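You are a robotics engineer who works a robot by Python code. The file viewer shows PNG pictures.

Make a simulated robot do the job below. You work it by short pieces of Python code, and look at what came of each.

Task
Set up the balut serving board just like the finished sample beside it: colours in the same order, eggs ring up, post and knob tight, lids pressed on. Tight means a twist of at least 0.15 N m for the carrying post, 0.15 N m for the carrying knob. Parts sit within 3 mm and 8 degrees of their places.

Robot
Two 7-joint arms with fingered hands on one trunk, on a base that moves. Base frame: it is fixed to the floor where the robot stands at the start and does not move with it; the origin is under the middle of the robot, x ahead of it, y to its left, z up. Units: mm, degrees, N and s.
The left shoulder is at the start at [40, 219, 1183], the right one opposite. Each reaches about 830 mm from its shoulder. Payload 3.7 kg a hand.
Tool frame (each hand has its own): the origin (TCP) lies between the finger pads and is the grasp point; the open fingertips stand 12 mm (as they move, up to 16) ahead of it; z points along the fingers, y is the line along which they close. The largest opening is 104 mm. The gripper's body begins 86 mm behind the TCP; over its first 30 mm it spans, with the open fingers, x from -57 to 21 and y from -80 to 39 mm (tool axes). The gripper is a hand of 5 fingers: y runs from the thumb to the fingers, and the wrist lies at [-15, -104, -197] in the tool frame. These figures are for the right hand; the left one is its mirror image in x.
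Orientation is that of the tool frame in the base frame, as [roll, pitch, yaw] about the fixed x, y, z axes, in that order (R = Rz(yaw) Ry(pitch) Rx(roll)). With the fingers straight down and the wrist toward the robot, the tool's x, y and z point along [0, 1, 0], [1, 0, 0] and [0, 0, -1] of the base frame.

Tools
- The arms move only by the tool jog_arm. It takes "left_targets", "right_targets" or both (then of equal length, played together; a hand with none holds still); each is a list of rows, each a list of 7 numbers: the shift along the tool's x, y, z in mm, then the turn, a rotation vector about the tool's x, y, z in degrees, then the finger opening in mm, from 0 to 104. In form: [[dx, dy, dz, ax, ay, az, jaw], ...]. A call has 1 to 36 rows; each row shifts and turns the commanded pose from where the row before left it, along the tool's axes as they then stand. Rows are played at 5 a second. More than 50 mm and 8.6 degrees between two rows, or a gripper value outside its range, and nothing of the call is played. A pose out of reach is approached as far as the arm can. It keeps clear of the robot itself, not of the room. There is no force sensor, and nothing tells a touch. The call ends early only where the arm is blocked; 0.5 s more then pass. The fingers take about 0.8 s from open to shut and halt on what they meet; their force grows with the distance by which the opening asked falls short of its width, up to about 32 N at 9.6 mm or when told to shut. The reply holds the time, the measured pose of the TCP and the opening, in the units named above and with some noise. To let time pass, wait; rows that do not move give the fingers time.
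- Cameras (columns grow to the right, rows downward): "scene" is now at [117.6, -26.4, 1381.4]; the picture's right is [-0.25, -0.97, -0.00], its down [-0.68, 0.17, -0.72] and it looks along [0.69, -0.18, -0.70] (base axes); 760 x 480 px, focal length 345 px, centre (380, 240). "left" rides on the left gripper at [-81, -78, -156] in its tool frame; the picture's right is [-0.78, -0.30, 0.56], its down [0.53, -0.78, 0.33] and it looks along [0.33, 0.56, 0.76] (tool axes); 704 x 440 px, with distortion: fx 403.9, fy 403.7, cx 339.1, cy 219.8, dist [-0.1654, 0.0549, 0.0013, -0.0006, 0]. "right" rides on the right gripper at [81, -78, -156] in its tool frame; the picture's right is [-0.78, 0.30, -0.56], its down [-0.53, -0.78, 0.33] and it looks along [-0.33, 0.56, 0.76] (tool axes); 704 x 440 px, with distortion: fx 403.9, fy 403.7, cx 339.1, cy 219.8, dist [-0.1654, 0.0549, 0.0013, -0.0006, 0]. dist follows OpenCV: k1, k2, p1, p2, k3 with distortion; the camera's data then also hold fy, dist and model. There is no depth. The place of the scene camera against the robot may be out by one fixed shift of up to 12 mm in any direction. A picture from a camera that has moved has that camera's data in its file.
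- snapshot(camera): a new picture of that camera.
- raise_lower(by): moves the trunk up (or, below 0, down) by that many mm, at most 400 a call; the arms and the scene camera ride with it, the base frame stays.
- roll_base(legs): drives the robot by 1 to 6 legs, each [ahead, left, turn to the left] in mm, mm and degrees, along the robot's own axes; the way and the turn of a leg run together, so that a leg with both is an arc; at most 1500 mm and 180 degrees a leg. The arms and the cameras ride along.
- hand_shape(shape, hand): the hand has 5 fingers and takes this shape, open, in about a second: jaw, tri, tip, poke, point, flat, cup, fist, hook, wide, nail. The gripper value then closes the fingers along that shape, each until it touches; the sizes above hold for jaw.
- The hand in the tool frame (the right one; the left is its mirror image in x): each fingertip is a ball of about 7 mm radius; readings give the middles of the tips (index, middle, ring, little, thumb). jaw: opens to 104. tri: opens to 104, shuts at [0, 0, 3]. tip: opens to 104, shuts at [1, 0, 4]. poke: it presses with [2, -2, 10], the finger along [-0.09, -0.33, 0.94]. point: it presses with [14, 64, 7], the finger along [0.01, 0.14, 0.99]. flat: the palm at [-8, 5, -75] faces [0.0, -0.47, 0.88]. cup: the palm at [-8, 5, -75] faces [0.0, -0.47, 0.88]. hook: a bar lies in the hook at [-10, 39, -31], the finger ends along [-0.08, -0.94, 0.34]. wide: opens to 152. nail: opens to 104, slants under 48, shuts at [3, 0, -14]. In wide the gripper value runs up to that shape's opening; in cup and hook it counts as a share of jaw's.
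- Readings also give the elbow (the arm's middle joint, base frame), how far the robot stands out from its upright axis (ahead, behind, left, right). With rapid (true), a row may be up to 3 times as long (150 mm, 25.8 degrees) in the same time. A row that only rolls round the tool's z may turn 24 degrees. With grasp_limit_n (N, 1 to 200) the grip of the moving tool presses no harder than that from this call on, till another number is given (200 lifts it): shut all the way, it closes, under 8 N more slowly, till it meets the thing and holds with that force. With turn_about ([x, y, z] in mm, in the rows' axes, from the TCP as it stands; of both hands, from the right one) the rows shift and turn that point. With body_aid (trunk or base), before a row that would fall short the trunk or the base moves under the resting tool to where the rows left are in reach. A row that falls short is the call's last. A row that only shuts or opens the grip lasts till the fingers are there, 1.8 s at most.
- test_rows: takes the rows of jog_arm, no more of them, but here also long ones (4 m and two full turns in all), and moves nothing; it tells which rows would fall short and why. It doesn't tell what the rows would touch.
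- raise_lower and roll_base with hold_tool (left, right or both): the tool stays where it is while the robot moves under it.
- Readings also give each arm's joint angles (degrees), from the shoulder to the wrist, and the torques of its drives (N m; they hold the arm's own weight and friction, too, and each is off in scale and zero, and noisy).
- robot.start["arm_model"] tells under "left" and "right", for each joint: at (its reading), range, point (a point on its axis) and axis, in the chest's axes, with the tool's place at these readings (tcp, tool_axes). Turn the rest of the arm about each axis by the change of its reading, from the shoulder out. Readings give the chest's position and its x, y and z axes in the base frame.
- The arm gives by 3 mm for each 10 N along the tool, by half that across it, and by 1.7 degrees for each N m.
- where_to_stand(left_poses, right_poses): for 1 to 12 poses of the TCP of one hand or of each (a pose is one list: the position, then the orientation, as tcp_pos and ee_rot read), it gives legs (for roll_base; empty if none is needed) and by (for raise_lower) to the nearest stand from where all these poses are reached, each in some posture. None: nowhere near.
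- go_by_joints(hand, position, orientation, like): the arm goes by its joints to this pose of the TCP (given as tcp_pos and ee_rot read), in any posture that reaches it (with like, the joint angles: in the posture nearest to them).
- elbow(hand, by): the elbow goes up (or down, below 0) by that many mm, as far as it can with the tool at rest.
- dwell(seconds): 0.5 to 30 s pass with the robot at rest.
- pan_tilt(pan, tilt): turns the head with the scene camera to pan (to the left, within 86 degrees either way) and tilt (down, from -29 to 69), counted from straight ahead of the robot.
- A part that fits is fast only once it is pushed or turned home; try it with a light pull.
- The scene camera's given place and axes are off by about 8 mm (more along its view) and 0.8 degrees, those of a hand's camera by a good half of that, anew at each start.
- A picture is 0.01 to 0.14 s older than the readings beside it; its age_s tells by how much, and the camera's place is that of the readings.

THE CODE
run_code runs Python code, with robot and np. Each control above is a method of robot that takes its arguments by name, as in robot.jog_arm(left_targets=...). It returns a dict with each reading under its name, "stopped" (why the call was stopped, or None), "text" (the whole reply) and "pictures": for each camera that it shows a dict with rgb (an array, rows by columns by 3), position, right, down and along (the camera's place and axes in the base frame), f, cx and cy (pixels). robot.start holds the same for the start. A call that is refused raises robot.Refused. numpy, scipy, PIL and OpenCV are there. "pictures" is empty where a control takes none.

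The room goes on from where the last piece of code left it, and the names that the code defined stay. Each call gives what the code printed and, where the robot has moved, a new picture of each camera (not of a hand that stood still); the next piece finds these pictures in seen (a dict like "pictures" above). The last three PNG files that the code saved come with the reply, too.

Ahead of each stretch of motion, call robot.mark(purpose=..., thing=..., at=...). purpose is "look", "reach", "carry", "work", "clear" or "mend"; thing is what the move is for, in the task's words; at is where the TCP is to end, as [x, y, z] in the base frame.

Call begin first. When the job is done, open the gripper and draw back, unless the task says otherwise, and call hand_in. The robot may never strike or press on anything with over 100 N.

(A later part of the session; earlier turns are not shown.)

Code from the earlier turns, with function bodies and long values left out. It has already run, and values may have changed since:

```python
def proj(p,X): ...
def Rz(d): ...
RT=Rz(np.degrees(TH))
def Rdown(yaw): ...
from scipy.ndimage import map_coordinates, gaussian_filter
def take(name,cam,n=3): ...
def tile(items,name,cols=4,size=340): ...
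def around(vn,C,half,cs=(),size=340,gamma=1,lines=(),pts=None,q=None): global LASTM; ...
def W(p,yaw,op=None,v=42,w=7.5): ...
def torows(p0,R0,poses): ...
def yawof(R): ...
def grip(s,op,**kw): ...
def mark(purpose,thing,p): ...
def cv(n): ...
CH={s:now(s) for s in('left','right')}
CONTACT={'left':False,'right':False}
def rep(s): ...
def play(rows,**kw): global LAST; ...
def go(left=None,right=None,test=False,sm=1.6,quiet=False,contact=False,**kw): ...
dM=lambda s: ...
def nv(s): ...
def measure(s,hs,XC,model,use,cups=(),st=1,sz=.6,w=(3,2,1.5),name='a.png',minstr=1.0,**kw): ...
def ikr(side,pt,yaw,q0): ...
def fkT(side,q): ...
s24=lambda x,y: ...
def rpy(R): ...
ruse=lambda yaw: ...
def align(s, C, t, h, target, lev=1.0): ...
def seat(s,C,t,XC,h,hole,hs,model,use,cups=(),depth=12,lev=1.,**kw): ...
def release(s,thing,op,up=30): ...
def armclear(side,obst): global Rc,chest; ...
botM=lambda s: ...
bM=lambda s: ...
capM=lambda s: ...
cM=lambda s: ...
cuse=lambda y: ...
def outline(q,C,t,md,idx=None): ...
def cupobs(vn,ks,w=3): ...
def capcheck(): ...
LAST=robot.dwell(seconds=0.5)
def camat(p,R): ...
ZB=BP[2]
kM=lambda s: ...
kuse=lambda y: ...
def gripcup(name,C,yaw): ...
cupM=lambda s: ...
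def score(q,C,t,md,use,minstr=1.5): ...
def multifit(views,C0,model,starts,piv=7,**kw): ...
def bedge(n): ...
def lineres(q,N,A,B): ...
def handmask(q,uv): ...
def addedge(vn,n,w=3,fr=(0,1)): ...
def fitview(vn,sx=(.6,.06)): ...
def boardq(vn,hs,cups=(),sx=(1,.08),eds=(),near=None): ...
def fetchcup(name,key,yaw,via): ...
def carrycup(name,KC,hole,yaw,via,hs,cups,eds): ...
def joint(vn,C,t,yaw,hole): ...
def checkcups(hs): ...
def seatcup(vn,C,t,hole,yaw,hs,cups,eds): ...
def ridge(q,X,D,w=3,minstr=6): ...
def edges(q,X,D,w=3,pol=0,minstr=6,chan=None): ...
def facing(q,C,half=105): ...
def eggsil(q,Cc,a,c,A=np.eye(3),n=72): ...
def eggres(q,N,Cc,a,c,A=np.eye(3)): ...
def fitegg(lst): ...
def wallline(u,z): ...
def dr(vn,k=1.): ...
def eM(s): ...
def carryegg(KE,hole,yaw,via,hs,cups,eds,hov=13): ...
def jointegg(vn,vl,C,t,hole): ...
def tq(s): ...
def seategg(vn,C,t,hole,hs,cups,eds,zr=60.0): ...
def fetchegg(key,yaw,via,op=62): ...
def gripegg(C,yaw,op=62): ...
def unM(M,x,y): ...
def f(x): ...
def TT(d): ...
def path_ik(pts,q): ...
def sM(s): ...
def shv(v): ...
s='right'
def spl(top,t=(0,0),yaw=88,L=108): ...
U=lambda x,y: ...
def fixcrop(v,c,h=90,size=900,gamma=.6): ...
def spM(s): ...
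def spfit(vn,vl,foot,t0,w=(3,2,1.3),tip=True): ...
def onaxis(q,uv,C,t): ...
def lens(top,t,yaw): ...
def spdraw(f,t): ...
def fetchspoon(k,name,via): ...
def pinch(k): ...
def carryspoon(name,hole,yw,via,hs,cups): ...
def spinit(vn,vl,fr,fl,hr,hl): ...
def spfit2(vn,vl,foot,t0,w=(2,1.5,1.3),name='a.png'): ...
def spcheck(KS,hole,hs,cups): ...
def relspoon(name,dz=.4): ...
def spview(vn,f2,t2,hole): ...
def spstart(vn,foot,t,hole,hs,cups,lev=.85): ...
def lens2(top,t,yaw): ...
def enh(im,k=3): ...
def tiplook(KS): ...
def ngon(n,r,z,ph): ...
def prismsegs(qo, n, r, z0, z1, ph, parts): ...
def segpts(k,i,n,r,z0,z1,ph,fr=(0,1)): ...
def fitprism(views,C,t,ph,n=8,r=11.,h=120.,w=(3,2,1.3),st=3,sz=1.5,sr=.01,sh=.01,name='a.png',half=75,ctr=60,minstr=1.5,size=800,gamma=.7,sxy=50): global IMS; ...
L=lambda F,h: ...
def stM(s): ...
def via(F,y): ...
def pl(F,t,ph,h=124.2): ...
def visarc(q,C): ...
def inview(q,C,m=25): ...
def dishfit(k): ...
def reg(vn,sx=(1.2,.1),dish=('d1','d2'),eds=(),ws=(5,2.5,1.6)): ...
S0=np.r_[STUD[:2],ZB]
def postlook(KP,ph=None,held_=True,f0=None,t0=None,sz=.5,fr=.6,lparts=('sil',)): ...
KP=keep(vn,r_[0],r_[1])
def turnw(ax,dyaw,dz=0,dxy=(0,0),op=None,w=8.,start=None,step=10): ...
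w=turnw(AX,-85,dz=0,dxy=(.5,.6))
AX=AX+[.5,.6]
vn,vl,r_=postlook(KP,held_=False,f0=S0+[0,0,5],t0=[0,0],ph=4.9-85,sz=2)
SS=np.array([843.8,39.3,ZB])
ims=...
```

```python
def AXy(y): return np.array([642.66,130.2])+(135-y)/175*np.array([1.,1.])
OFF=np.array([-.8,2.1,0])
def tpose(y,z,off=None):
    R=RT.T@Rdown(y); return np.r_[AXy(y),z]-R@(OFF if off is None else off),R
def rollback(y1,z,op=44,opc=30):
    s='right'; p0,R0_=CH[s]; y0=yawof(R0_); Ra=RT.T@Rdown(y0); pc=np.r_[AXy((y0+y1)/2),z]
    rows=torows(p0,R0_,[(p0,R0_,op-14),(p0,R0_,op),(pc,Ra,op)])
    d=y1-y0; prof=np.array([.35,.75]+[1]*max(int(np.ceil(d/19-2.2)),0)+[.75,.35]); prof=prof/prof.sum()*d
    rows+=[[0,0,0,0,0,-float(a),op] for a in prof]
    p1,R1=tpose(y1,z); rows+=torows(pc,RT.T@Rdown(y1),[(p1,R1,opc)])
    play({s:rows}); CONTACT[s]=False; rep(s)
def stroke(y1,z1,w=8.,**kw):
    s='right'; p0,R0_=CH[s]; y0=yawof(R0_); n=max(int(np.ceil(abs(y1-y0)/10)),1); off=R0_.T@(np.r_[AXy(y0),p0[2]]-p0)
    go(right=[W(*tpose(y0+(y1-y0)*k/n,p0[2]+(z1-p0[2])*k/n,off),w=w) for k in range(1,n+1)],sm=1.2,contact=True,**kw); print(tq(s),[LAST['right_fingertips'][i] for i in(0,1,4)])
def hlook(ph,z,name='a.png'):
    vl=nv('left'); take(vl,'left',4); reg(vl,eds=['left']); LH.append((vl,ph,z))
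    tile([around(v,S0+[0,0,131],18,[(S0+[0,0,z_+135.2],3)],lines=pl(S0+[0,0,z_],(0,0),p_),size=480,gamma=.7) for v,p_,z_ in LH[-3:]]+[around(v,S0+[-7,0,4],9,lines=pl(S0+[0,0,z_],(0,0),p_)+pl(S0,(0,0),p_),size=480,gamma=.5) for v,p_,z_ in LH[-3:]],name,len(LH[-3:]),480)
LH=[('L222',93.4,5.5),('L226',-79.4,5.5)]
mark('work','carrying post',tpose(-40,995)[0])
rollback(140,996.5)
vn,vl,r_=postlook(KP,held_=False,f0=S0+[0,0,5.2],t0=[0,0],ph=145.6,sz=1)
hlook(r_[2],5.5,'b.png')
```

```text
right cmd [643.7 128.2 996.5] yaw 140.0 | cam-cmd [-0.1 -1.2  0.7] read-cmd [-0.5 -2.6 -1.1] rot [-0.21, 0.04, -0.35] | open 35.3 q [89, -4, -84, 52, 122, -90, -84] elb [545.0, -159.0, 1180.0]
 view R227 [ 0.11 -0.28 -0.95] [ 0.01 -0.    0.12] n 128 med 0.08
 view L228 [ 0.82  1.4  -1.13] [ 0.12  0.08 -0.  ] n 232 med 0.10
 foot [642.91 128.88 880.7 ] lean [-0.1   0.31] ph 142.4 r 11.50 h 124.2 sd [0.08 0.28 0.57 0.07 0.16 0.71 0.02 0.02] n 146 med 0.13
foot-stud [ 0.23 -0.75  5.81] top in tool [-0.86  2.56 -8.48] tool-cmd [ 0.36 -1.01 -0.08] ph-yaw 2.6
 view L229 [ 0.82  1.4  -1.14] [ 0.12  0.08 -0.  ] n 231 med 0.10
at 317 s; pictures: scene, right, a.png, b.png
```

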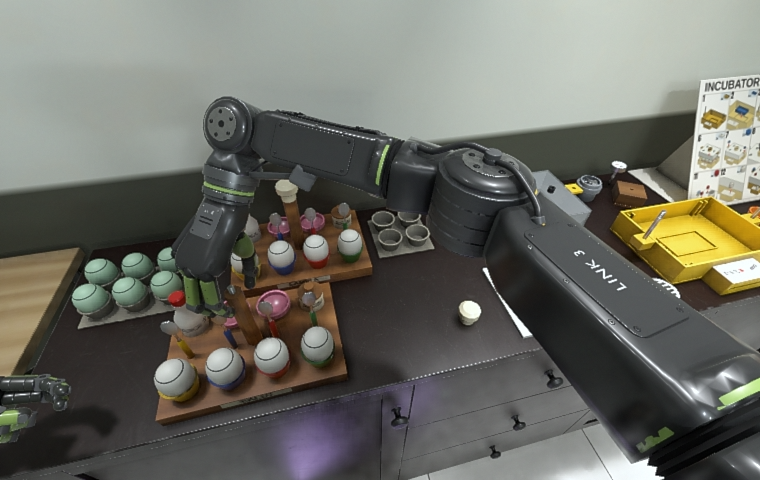

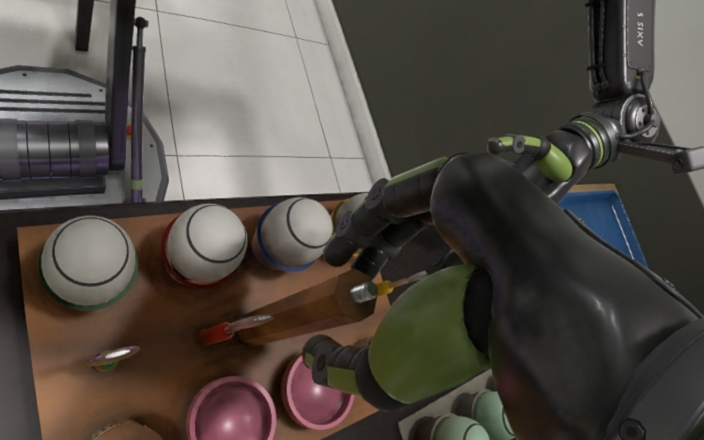

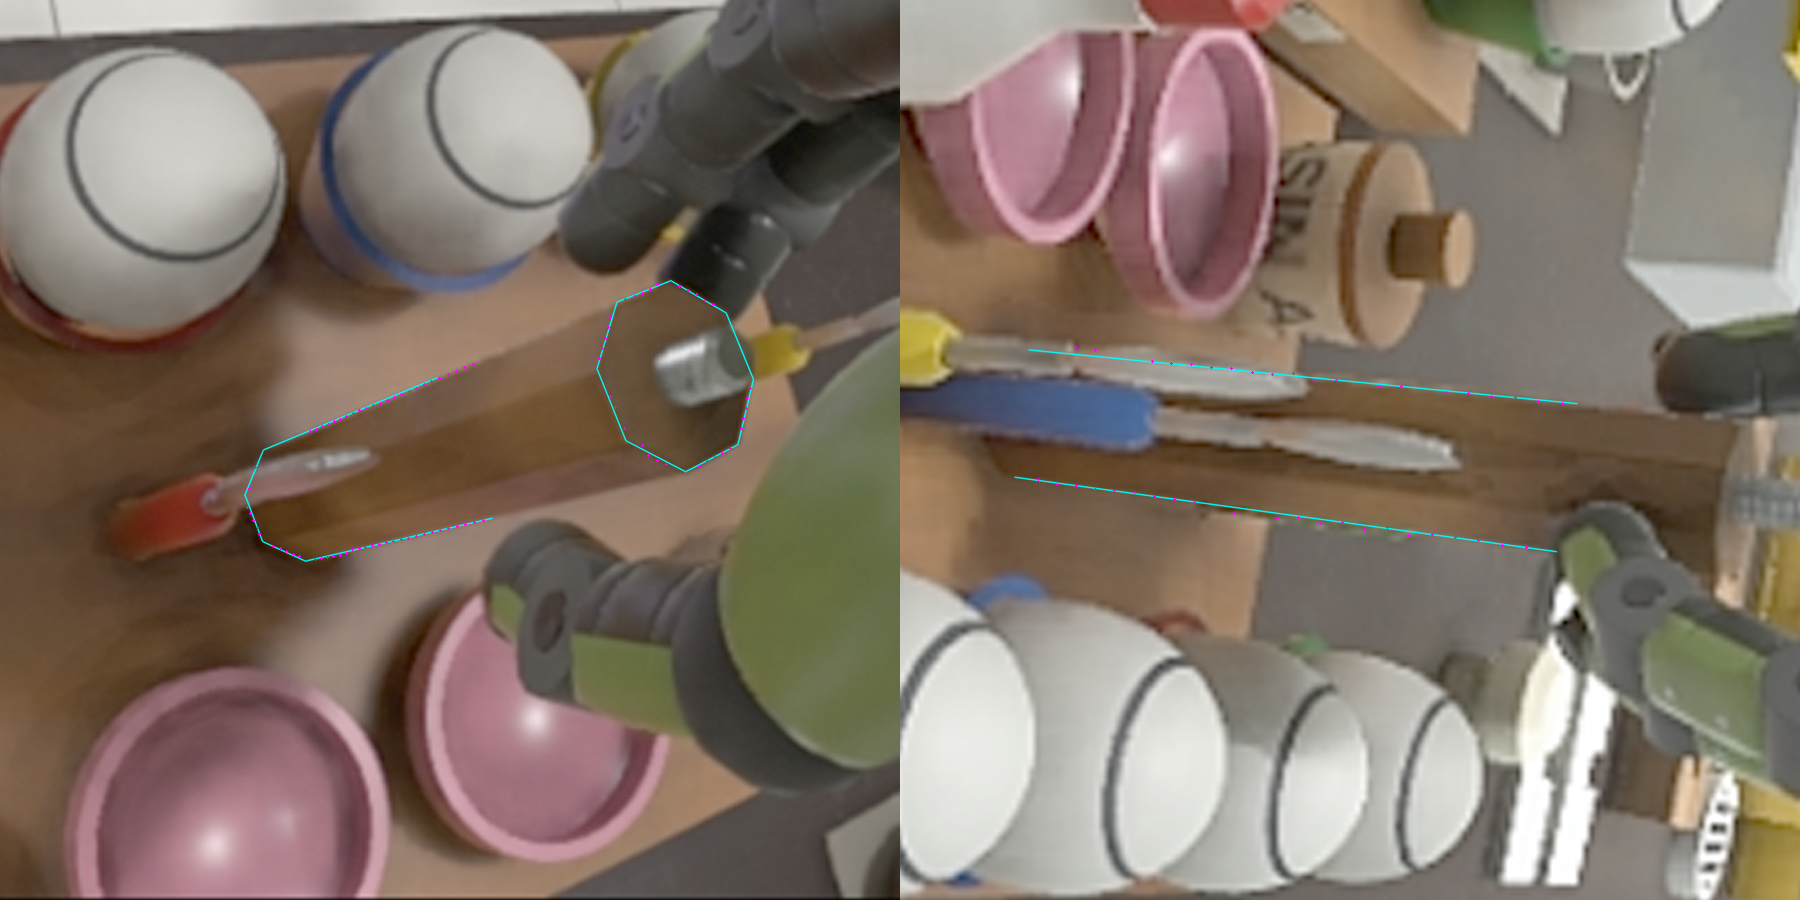

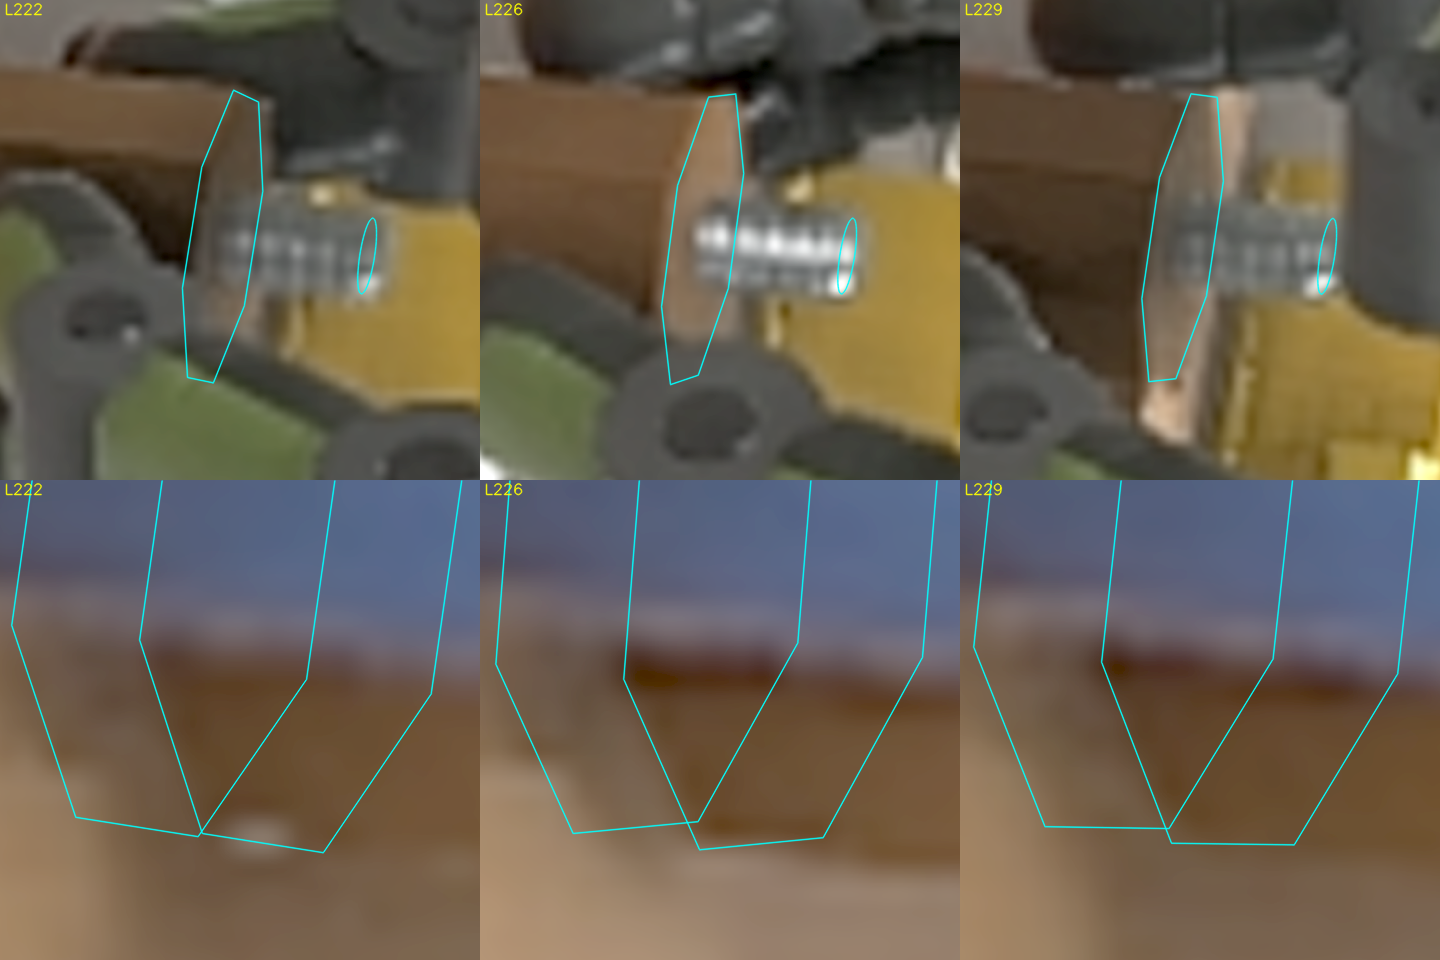

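```python
grip(s,6,grasp_limit_n=12)
stroke(-40,994.)
hlook(142.4-180,4.5,'b.png')
```

```text
right opening 18.6 tips [[7.4, 15.6, 3.9], [-9.1, 16.6, 4.1], [1.1, -15.7, 3.1]]
right cmd [642.6 133.2 994. ] yaw -40.0 | cam-cmd [ 0.2 -1.5  1.3] read-cmd [-0.7 -2.3  1.7] rot [-0.14, -0.33, -0.16] | open 19.2 q [97, -13, -96, 78, 69, -108, 128] elb [530.0, -105.0, 1220.0]
[13.25, 0.85, 4.55, -0.39, 0.25, -0.39, 0.12] [[8.9, 15.8, 4.4], [-8.9, 16.6, 2.6], [-0.7, -15.2, 1.4]]
 view L230 [ 0.63  1.99 -1.06] [0.09 0.08 0.  ] n 232 med 0.11
at 323 s; pictures: scene, right, b.png
```

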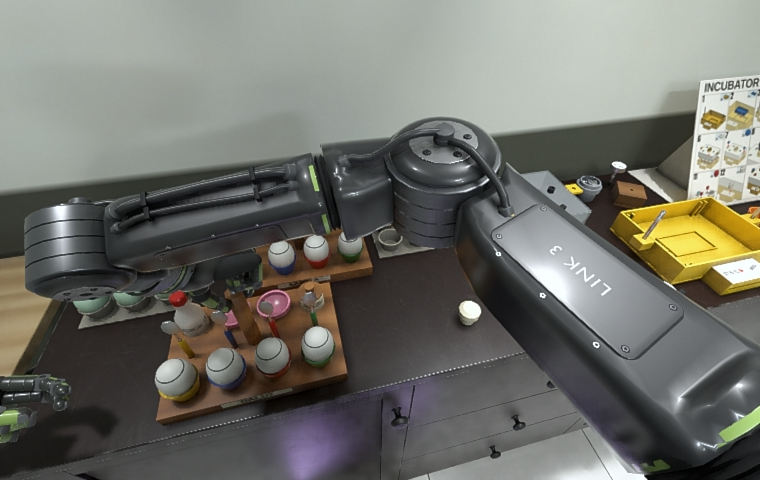

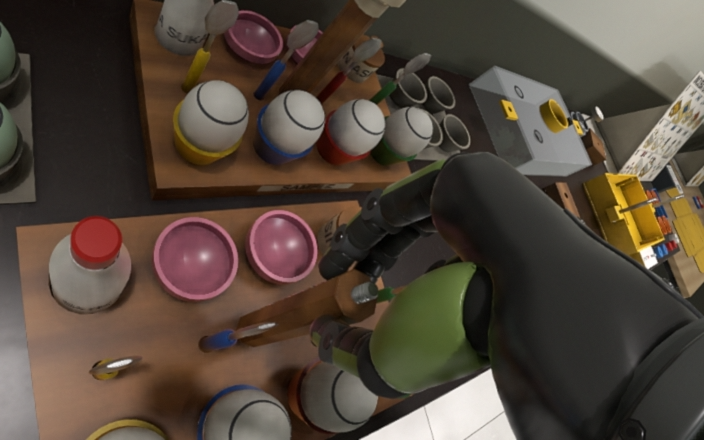

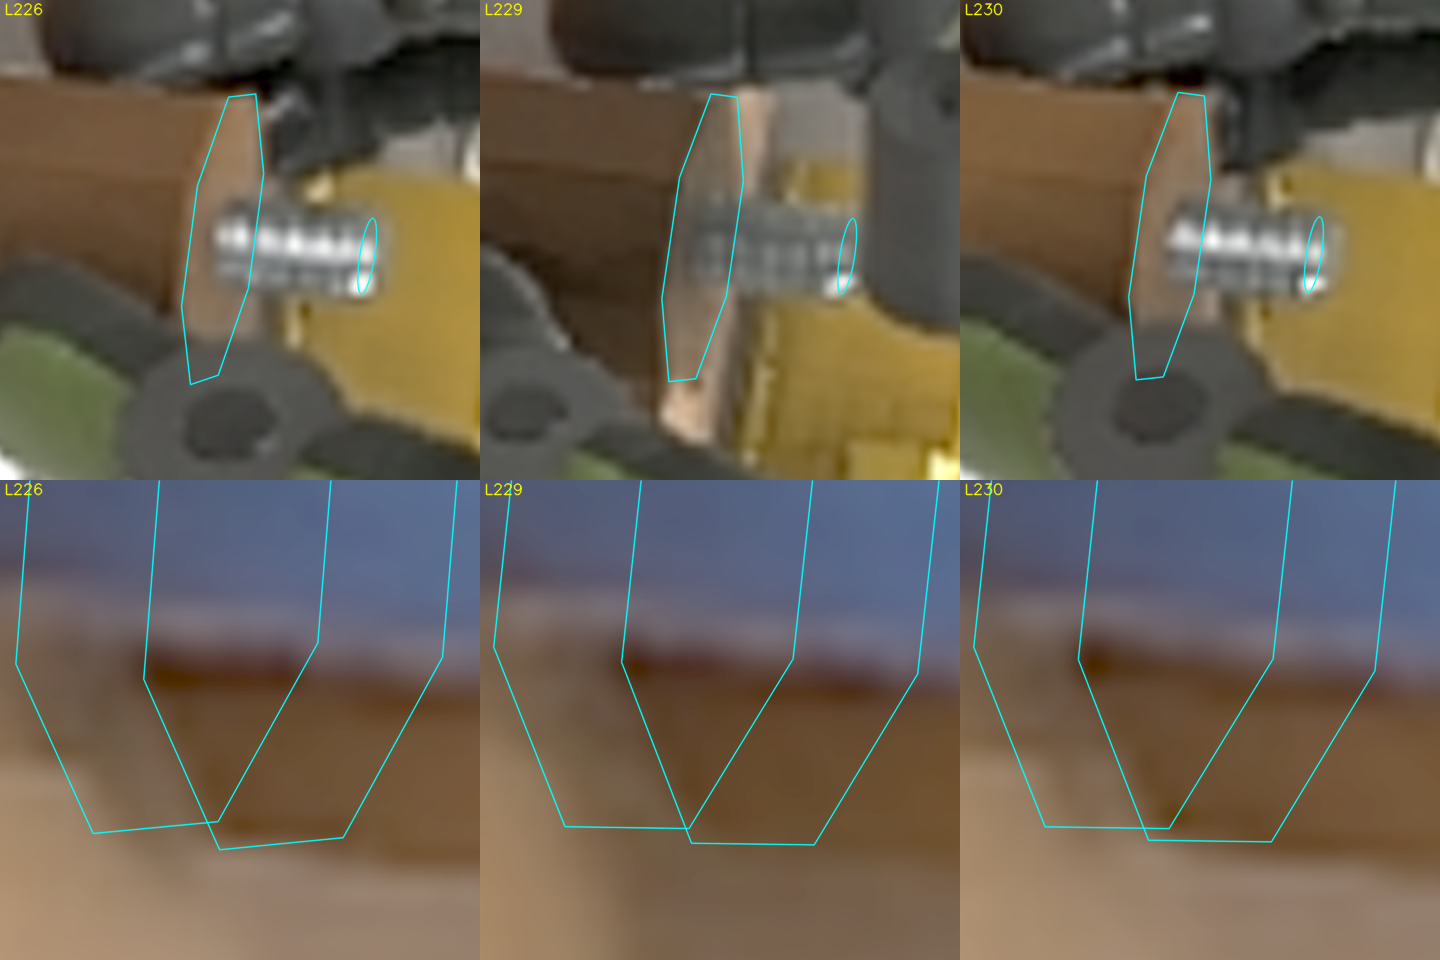

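```python
def hmeas(vl,z):
    im=around(vl,S0+[0,0,z+135.2],8,size=160); c=proj(cv(vl),S0+[0,0,z+135.2])[0]
    g=gaussian_filter(im.astype(float).min(2),2); g[:92]=0; g[125:]=0; g[:,:62]=0; g[:,100:]=0
    y,x=np.unravel_index(np.argmax(g),g.shape); return z+(x-80)/10.
print([round(hmeas(v,z),2) for v,_,z in LH])
def cycle(z,zt,ph,lim=12,y0=140,y1=-40):
    rollback(y0,zt+1.2); grip(s,6,grasp_limit_n=lim); stroke(y1,zt)
    hlook(ph,z,'b.png'); h=hmeas(LH[-1][0],z); print('HEIGHT',round(h,2)); return h
cycle(4.,994.2,142.4); cycle(3.3,993.6,142.4)
vn,vl,r_=postlook(KP,held_=False,f0=S0+[0,0,3.3],t0=[0,0],ph=142.4,sz=.3)
```

```text
[np.float64(5.6), np.float64(5.0), np.float64(5.1), np.float64(4.3)]
right cmd [643.7 128.2 995.4] yaw 140.0 | cam-cmd [-1.1 -0.7  0.5] read-cmd [-1.4 -1.  -0.7] rot [-0.03, -0.26, 0.07] | open 28.4 q [88, -4, -84, 51, 121, -90, -84] elb [545.0, -160.0, 1179.0]
right opening 21.3 tips [[9.5, 17.3, 4.0], [-9.6, 16.6, 3.0], [-0.1, -17.2, 3.1]]
right cmd [642.6 133.2 994.2] yaw -40.0 | cam-cmd [-0.5 -1.1  0.8] read-cmd [-2.5 -1.6  0.3] rot [-0.05, -0.26, -0.0] | open 19.1 q [96, -13, -95, 78, 67, -109, 127] elb [533.0, -106.0, 1216.0]
[13.43, 1.1, 4.53, -0.38, -0.25, -0.01, 0.23] [[8.5, 14.8, 3.6], [-9.6, 16.6, 3.0], [0.3, -15.5, 2.4]]
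 view L231 [ 0.6   1.87 -0.92] [ 0.1   0.07 -0.01] n 232 med 0.12
HEIGHT 3.3
right cmd [643.7 128.2 994.8] yaw 140.0 | cam-cmd [ 0.  -0.8 -0.5] read-cmd [-1.1 -0.8 -0. ] rot [-0.01, -0.34, 0.13] | open 34.1 q [86, -4, -81, 52, 118, -91, -84] elb [545.0, -161.0, 1172.0]
right opening 20.1 tips [[8.7, 17.0, 3.5], [-8.7, 16.9, 3.9], [0.7, -15.9, 2.9]]
right cmd [642.6 133.2 993.6] yaw -40.0 | cam-cmd [-0.7 -1.7 -0.9] read-cmd [-0.2 -2.5 -1.6] rot [-0.21, -0.33, -0.06] | open 19.3 q [95, -13, -95, 78, 67, -109, 127] elb [534.0, -106.0, 1213.0]
[13.48, 1.2, 4.54, -0.44, -0.41, 0.1, 0.23] [[8.2, 15.4, 3.8], [-8.7, 16.9, 3.9], [-0.2, -15.5, 2.4]]
 view L232 [ 0.43  1.98 -0.87] [ 0.1   0.06 -0.  ] n 232 med 0.11
HEIGHT 3.0
 view R233 [-0.95 -0.47 -0.68] [-0.02  0.1   0.01] n 97 med 0.12
 view L234 [ 0.43  1.99 -0.86] [ 0.1   0.06 -0.  ] n 232 med 0.12
 foot [643.11 129.96 878.23] lean [-0.35 -0.2 ] ph 146.6 r 11.50 h 124.2 sd [0.11 0.22 0.28 0.06 0.12 1.16 0.02 0.02] n 139 med 0.21
foot-stud [0.43 0.33 3.35] top in tool [ -0.67   2.08 -10.23] tool-cmd [-1.32 -1.83 -1.41] ph-yaw 186.6
at 345 s; pictures: scene, b.png, a.png
```

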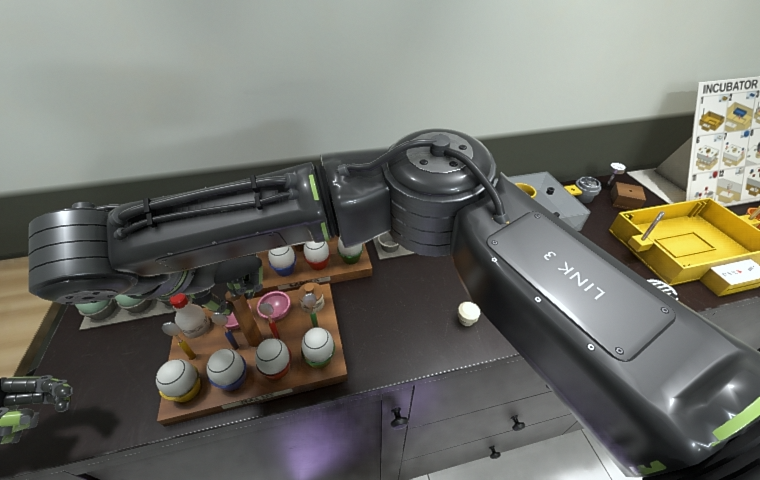

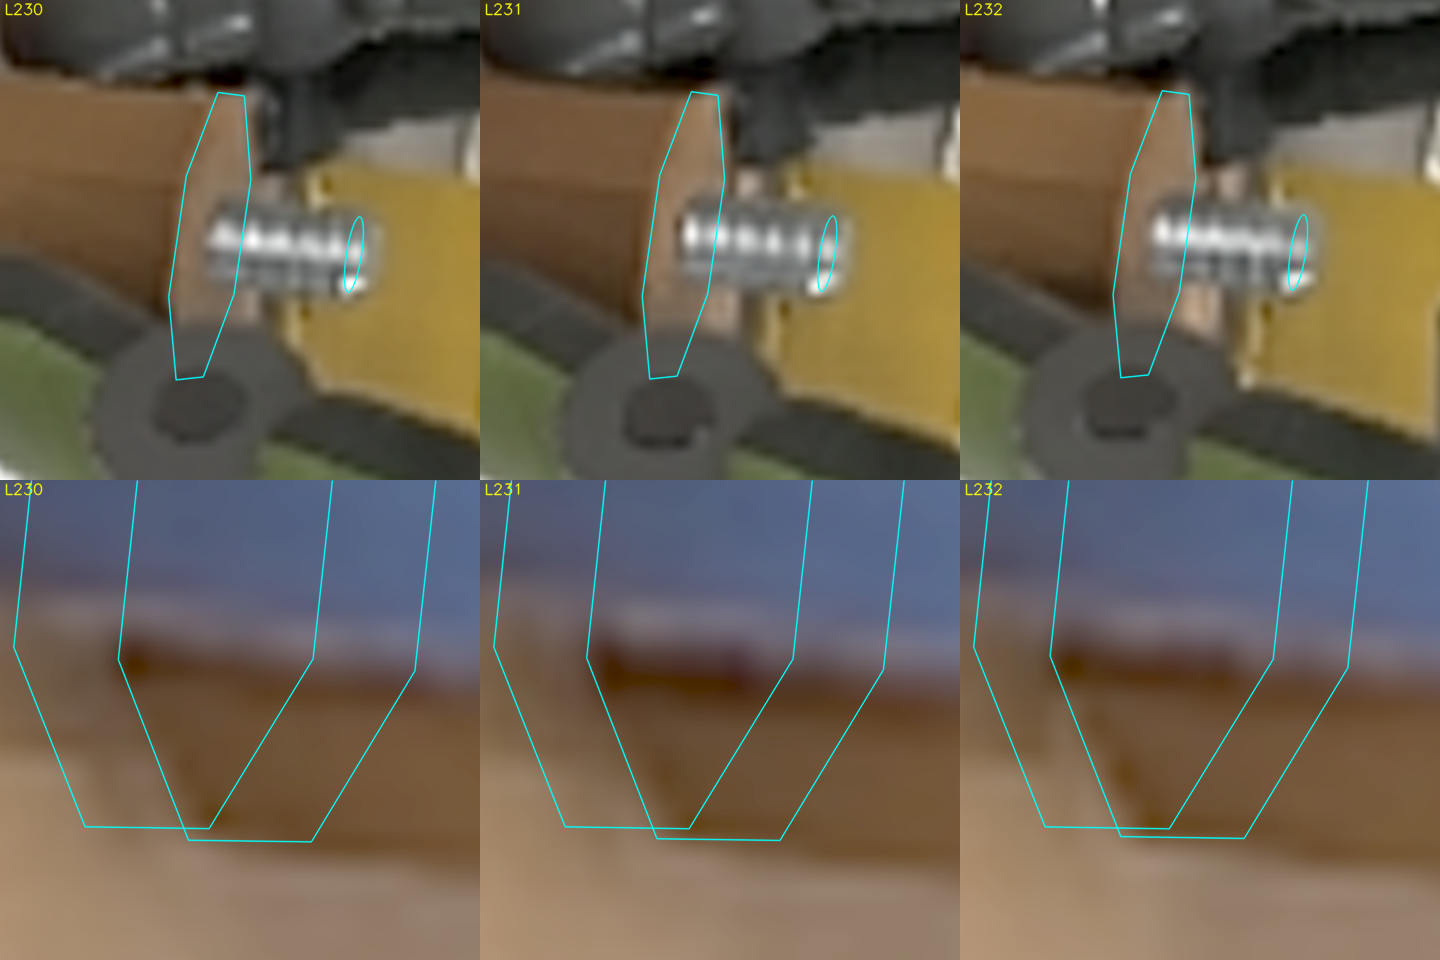

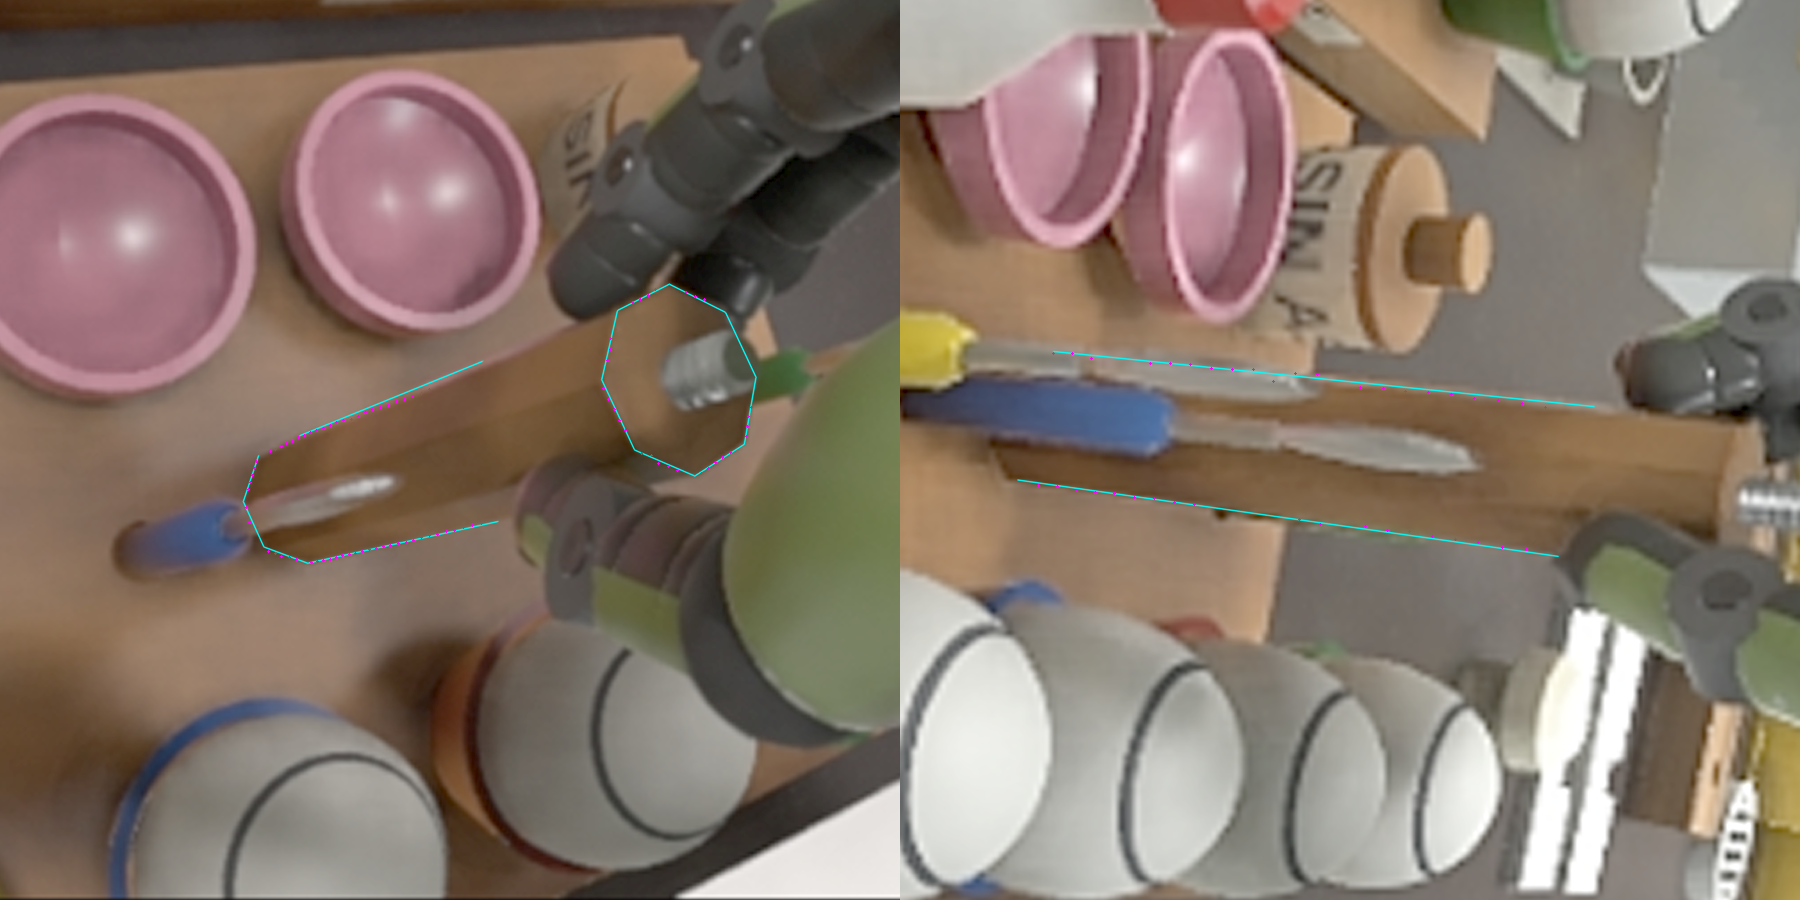

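```python
cycle(2.7,993.6,143); cycle(2.1,993.4,143)
vn,vl,r_=postlook(KP,held_=False,f0=S0+[0,0,2.1],t0=[0,0],ph=145,sz=.3)
```

```text
right cmd [643.7 128.2 994.8] yaw 140.0 | cam-cmd [ 0.7 -1.4 -1.1] read-cmd [-0.4 -0.5 -2.4] rot [-0.07, 0.02, 0.44] | open 33.8 q [88, -4, -84, 51, 121, -90, -85] elb [544.0, -157.0, 1176.0]
right opening 21.0 tips [[9.2, 15.6, 2.6], [-9.1, 16.2, 4.8], [-0.7, -16.7, 2.0]]
right cmd [642.6 133.2 993.6] yaw -40.0 | cam-cmd [ 0.4 -2.3 -2.2] read-cmd [-0.7 -2.6 -1.9] rot [-0.47, -0.47, 0.03] | open 20.1 q [96, -13, -96, 78, 68, -108, 127] elb [530.0, -106.0, 1214.0]
[14.58, 0.54, 4.97, -0.67, -0.65, 0.34, 0.3] [[9.2, 15.6, 2.6], [-9.9, 16.1, 3.3], [-0.7, -16.7, 2.0]]
 view L235 [ 0.59  2.05 -0.9 ] [0.09 0.06 0.01] n 234 med 0.11
HEIGHT 2.7
right cmd [643.7 128.2 994.6] yaw 140.0 | cam-cmd [-1.2 -0.5 -2.6] read-cmd [ 0.7 -1.8 -2.4] rot [-0.08, 0.11, 0.58] | open 33.4 q [86, -4, -81, 50, 118, -91, -84] elb [543.0, -159.0, 1172.0]
right opening 21.1 tips [[8.7, 16.0, 3.5], [-9.6, 15.9, 3.0], [0.0, -15.8, 2.4]]
right cmd [642.6 133.2 993.4] yaw -40.0 | cam-cmd [-0.2 -1.2 -2.5] read-cmd [ 0.3 -2.8 -2.1] rot [0.06, -0.34, 0.32] | open 18.9 q [94, -13, -94, 78, 65, -109, 126] elb [534.0, -109.0, 1210.0]
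[14.6, 0.68, 4.94, -1.04, -0.96, 0.63, 0.44] [[8.2, 16.4, 3.4], [-8.4, 15.7, 4.2], [0.0, -15.8, 2.4]]
 view L236 [ 0.62  1.83 -0.82] [ 0.1   0.06 -0.01] n 234 med 0.11
HEIGHT 1.9
 view R237 [-1.06 -1.36  2.7 ] [-0.1  -0.01 -0.08] n 71 med 0.29
 view L238 [ 0.62  1.83 -0.82] [ 0.1   0.06 -0.01] n 234 med 0.11
 foot [642.76 128.63 877.02] lean [-0.2  -0.09] ph 143.2 r 11.50 h 124.2 sd [0.13 0.22 0.29 0.09 0.16 1.47 0.02 0.02] n 123 med 0.21
foot-stud [ 0.08 -1.    2.14] top in tool [-1.47  1.94 -7.34] tool-cmd [-0.74 -2.37  0.47] ph-yaw 183.0
at 367 s; pictures: scene, b.png, a.png
```

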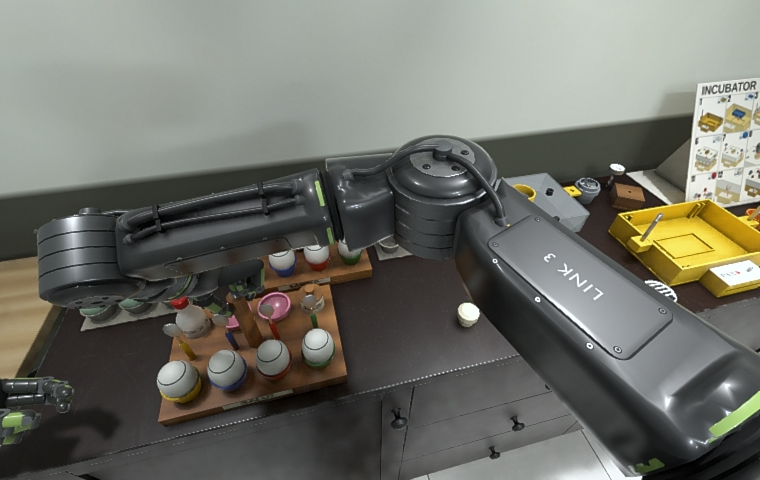

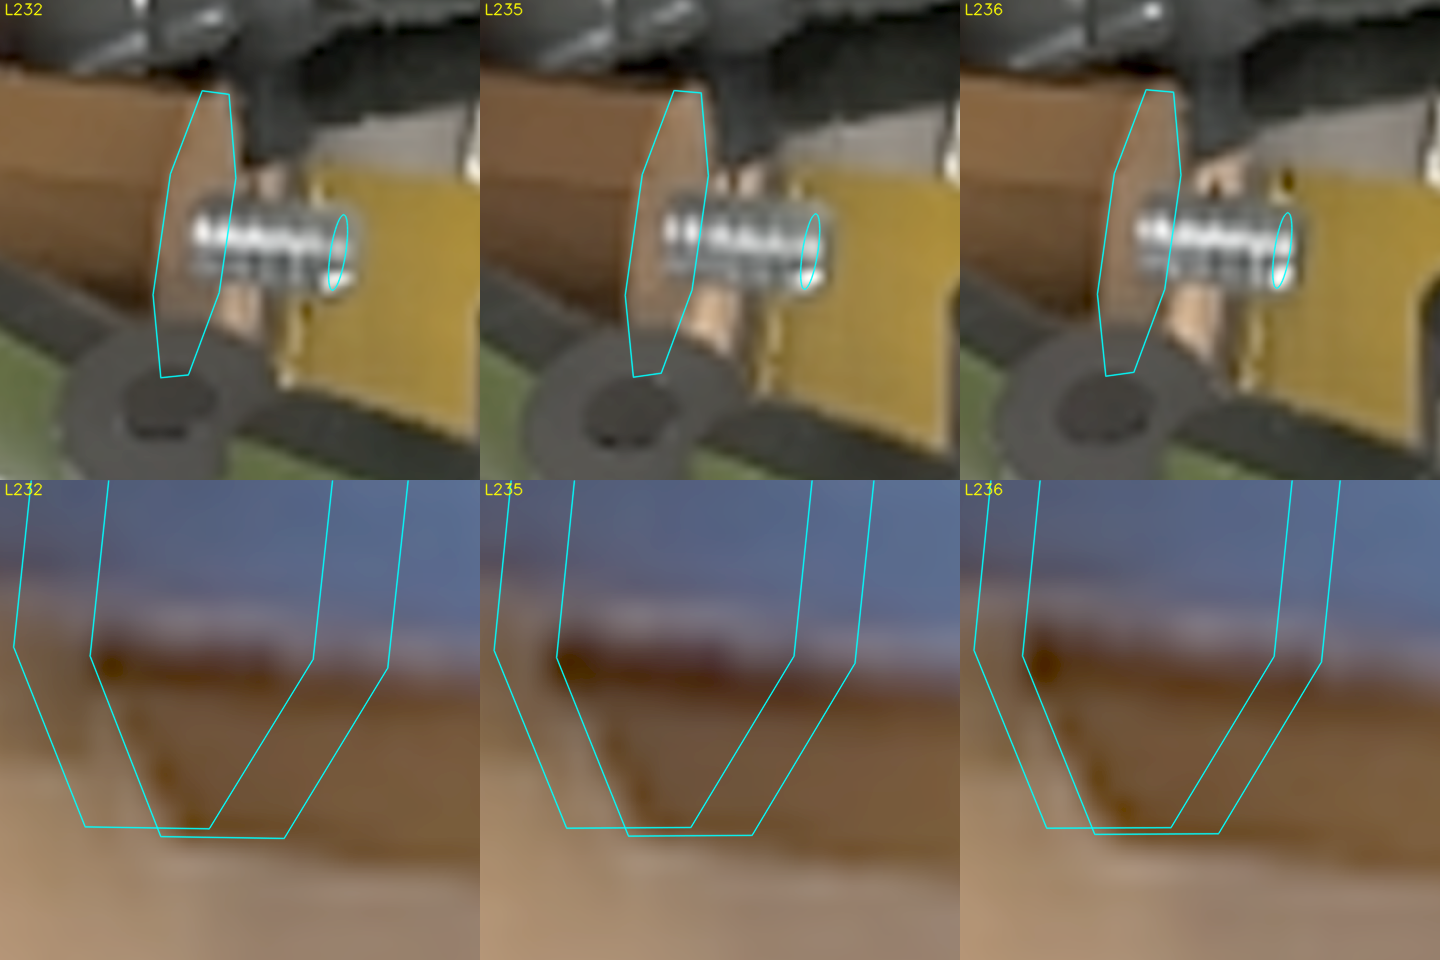

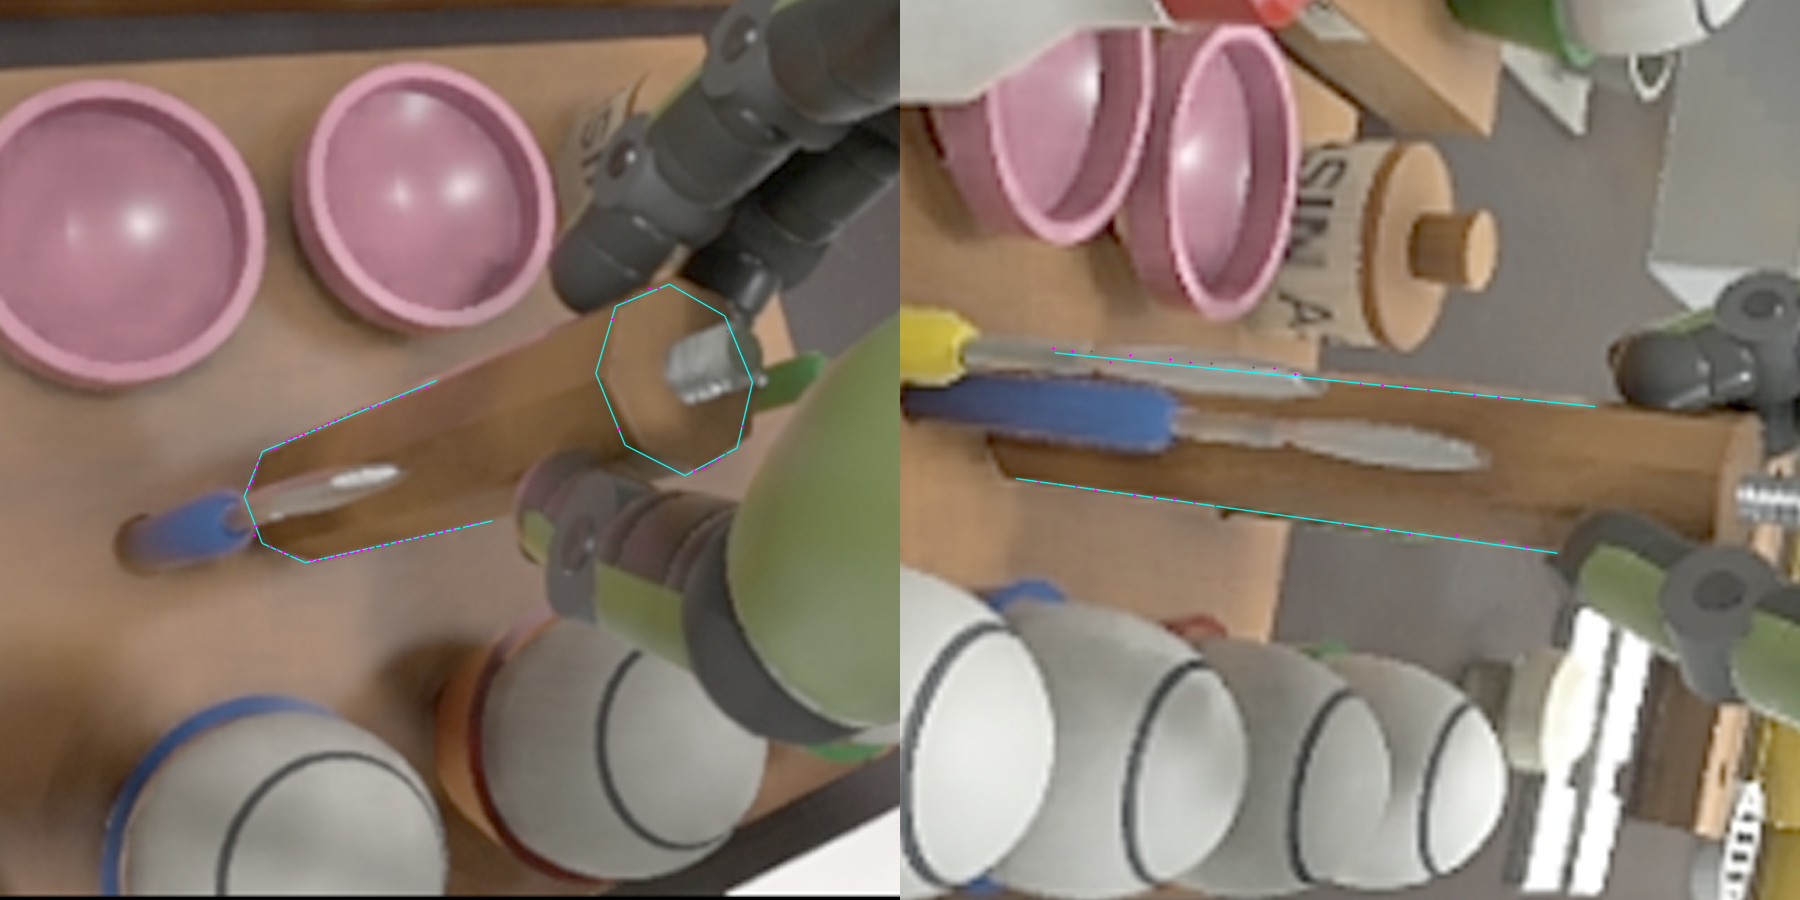

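```python
rollback(140,996.)
vn,vl,r_=postlook(KP,held_=False,f0=S0+[0,0,2.1],t0=[0,0],ph=143,sz=.3)
```

```text
right cmd [643.7 128.2 996. ] yaw 140.0 | cam-cmd [ 0.4  0.2 -3.5] read-cmd [ 0.1 -0.9 -4.7] rot [-0.32, -0.17, 0.36] | open 34.3 q [88, -4, -85, 50, 122, -90, -85] elb [547.0, -160.0, 1178.0]
 view R239 [ 0.2  -0.11 -0.35] [0.01 0.04 0.13] n 128 med 0.07
 view L240 [ 0.64  1.85 -0.88] [0.11 0.05 0.01] n 236 med 0.10
 foot [643.11 129.04 877.12] lean [-0.29  0.42] ph 146.2 r 11.51 h 124.2 sd [0.09 0.24 0.28 0.07 0.13 0.91 0.02 0.02] n 136 med 0.16
foot-stud [ 0.43 -0.59  2.23] top in tool [ 0.39  2.32 -9.05] tool-cmd [ 0.82  0.52 -3.73] ph-yaw 5.7
at 372 s; pictures: scene, right, a.png
```

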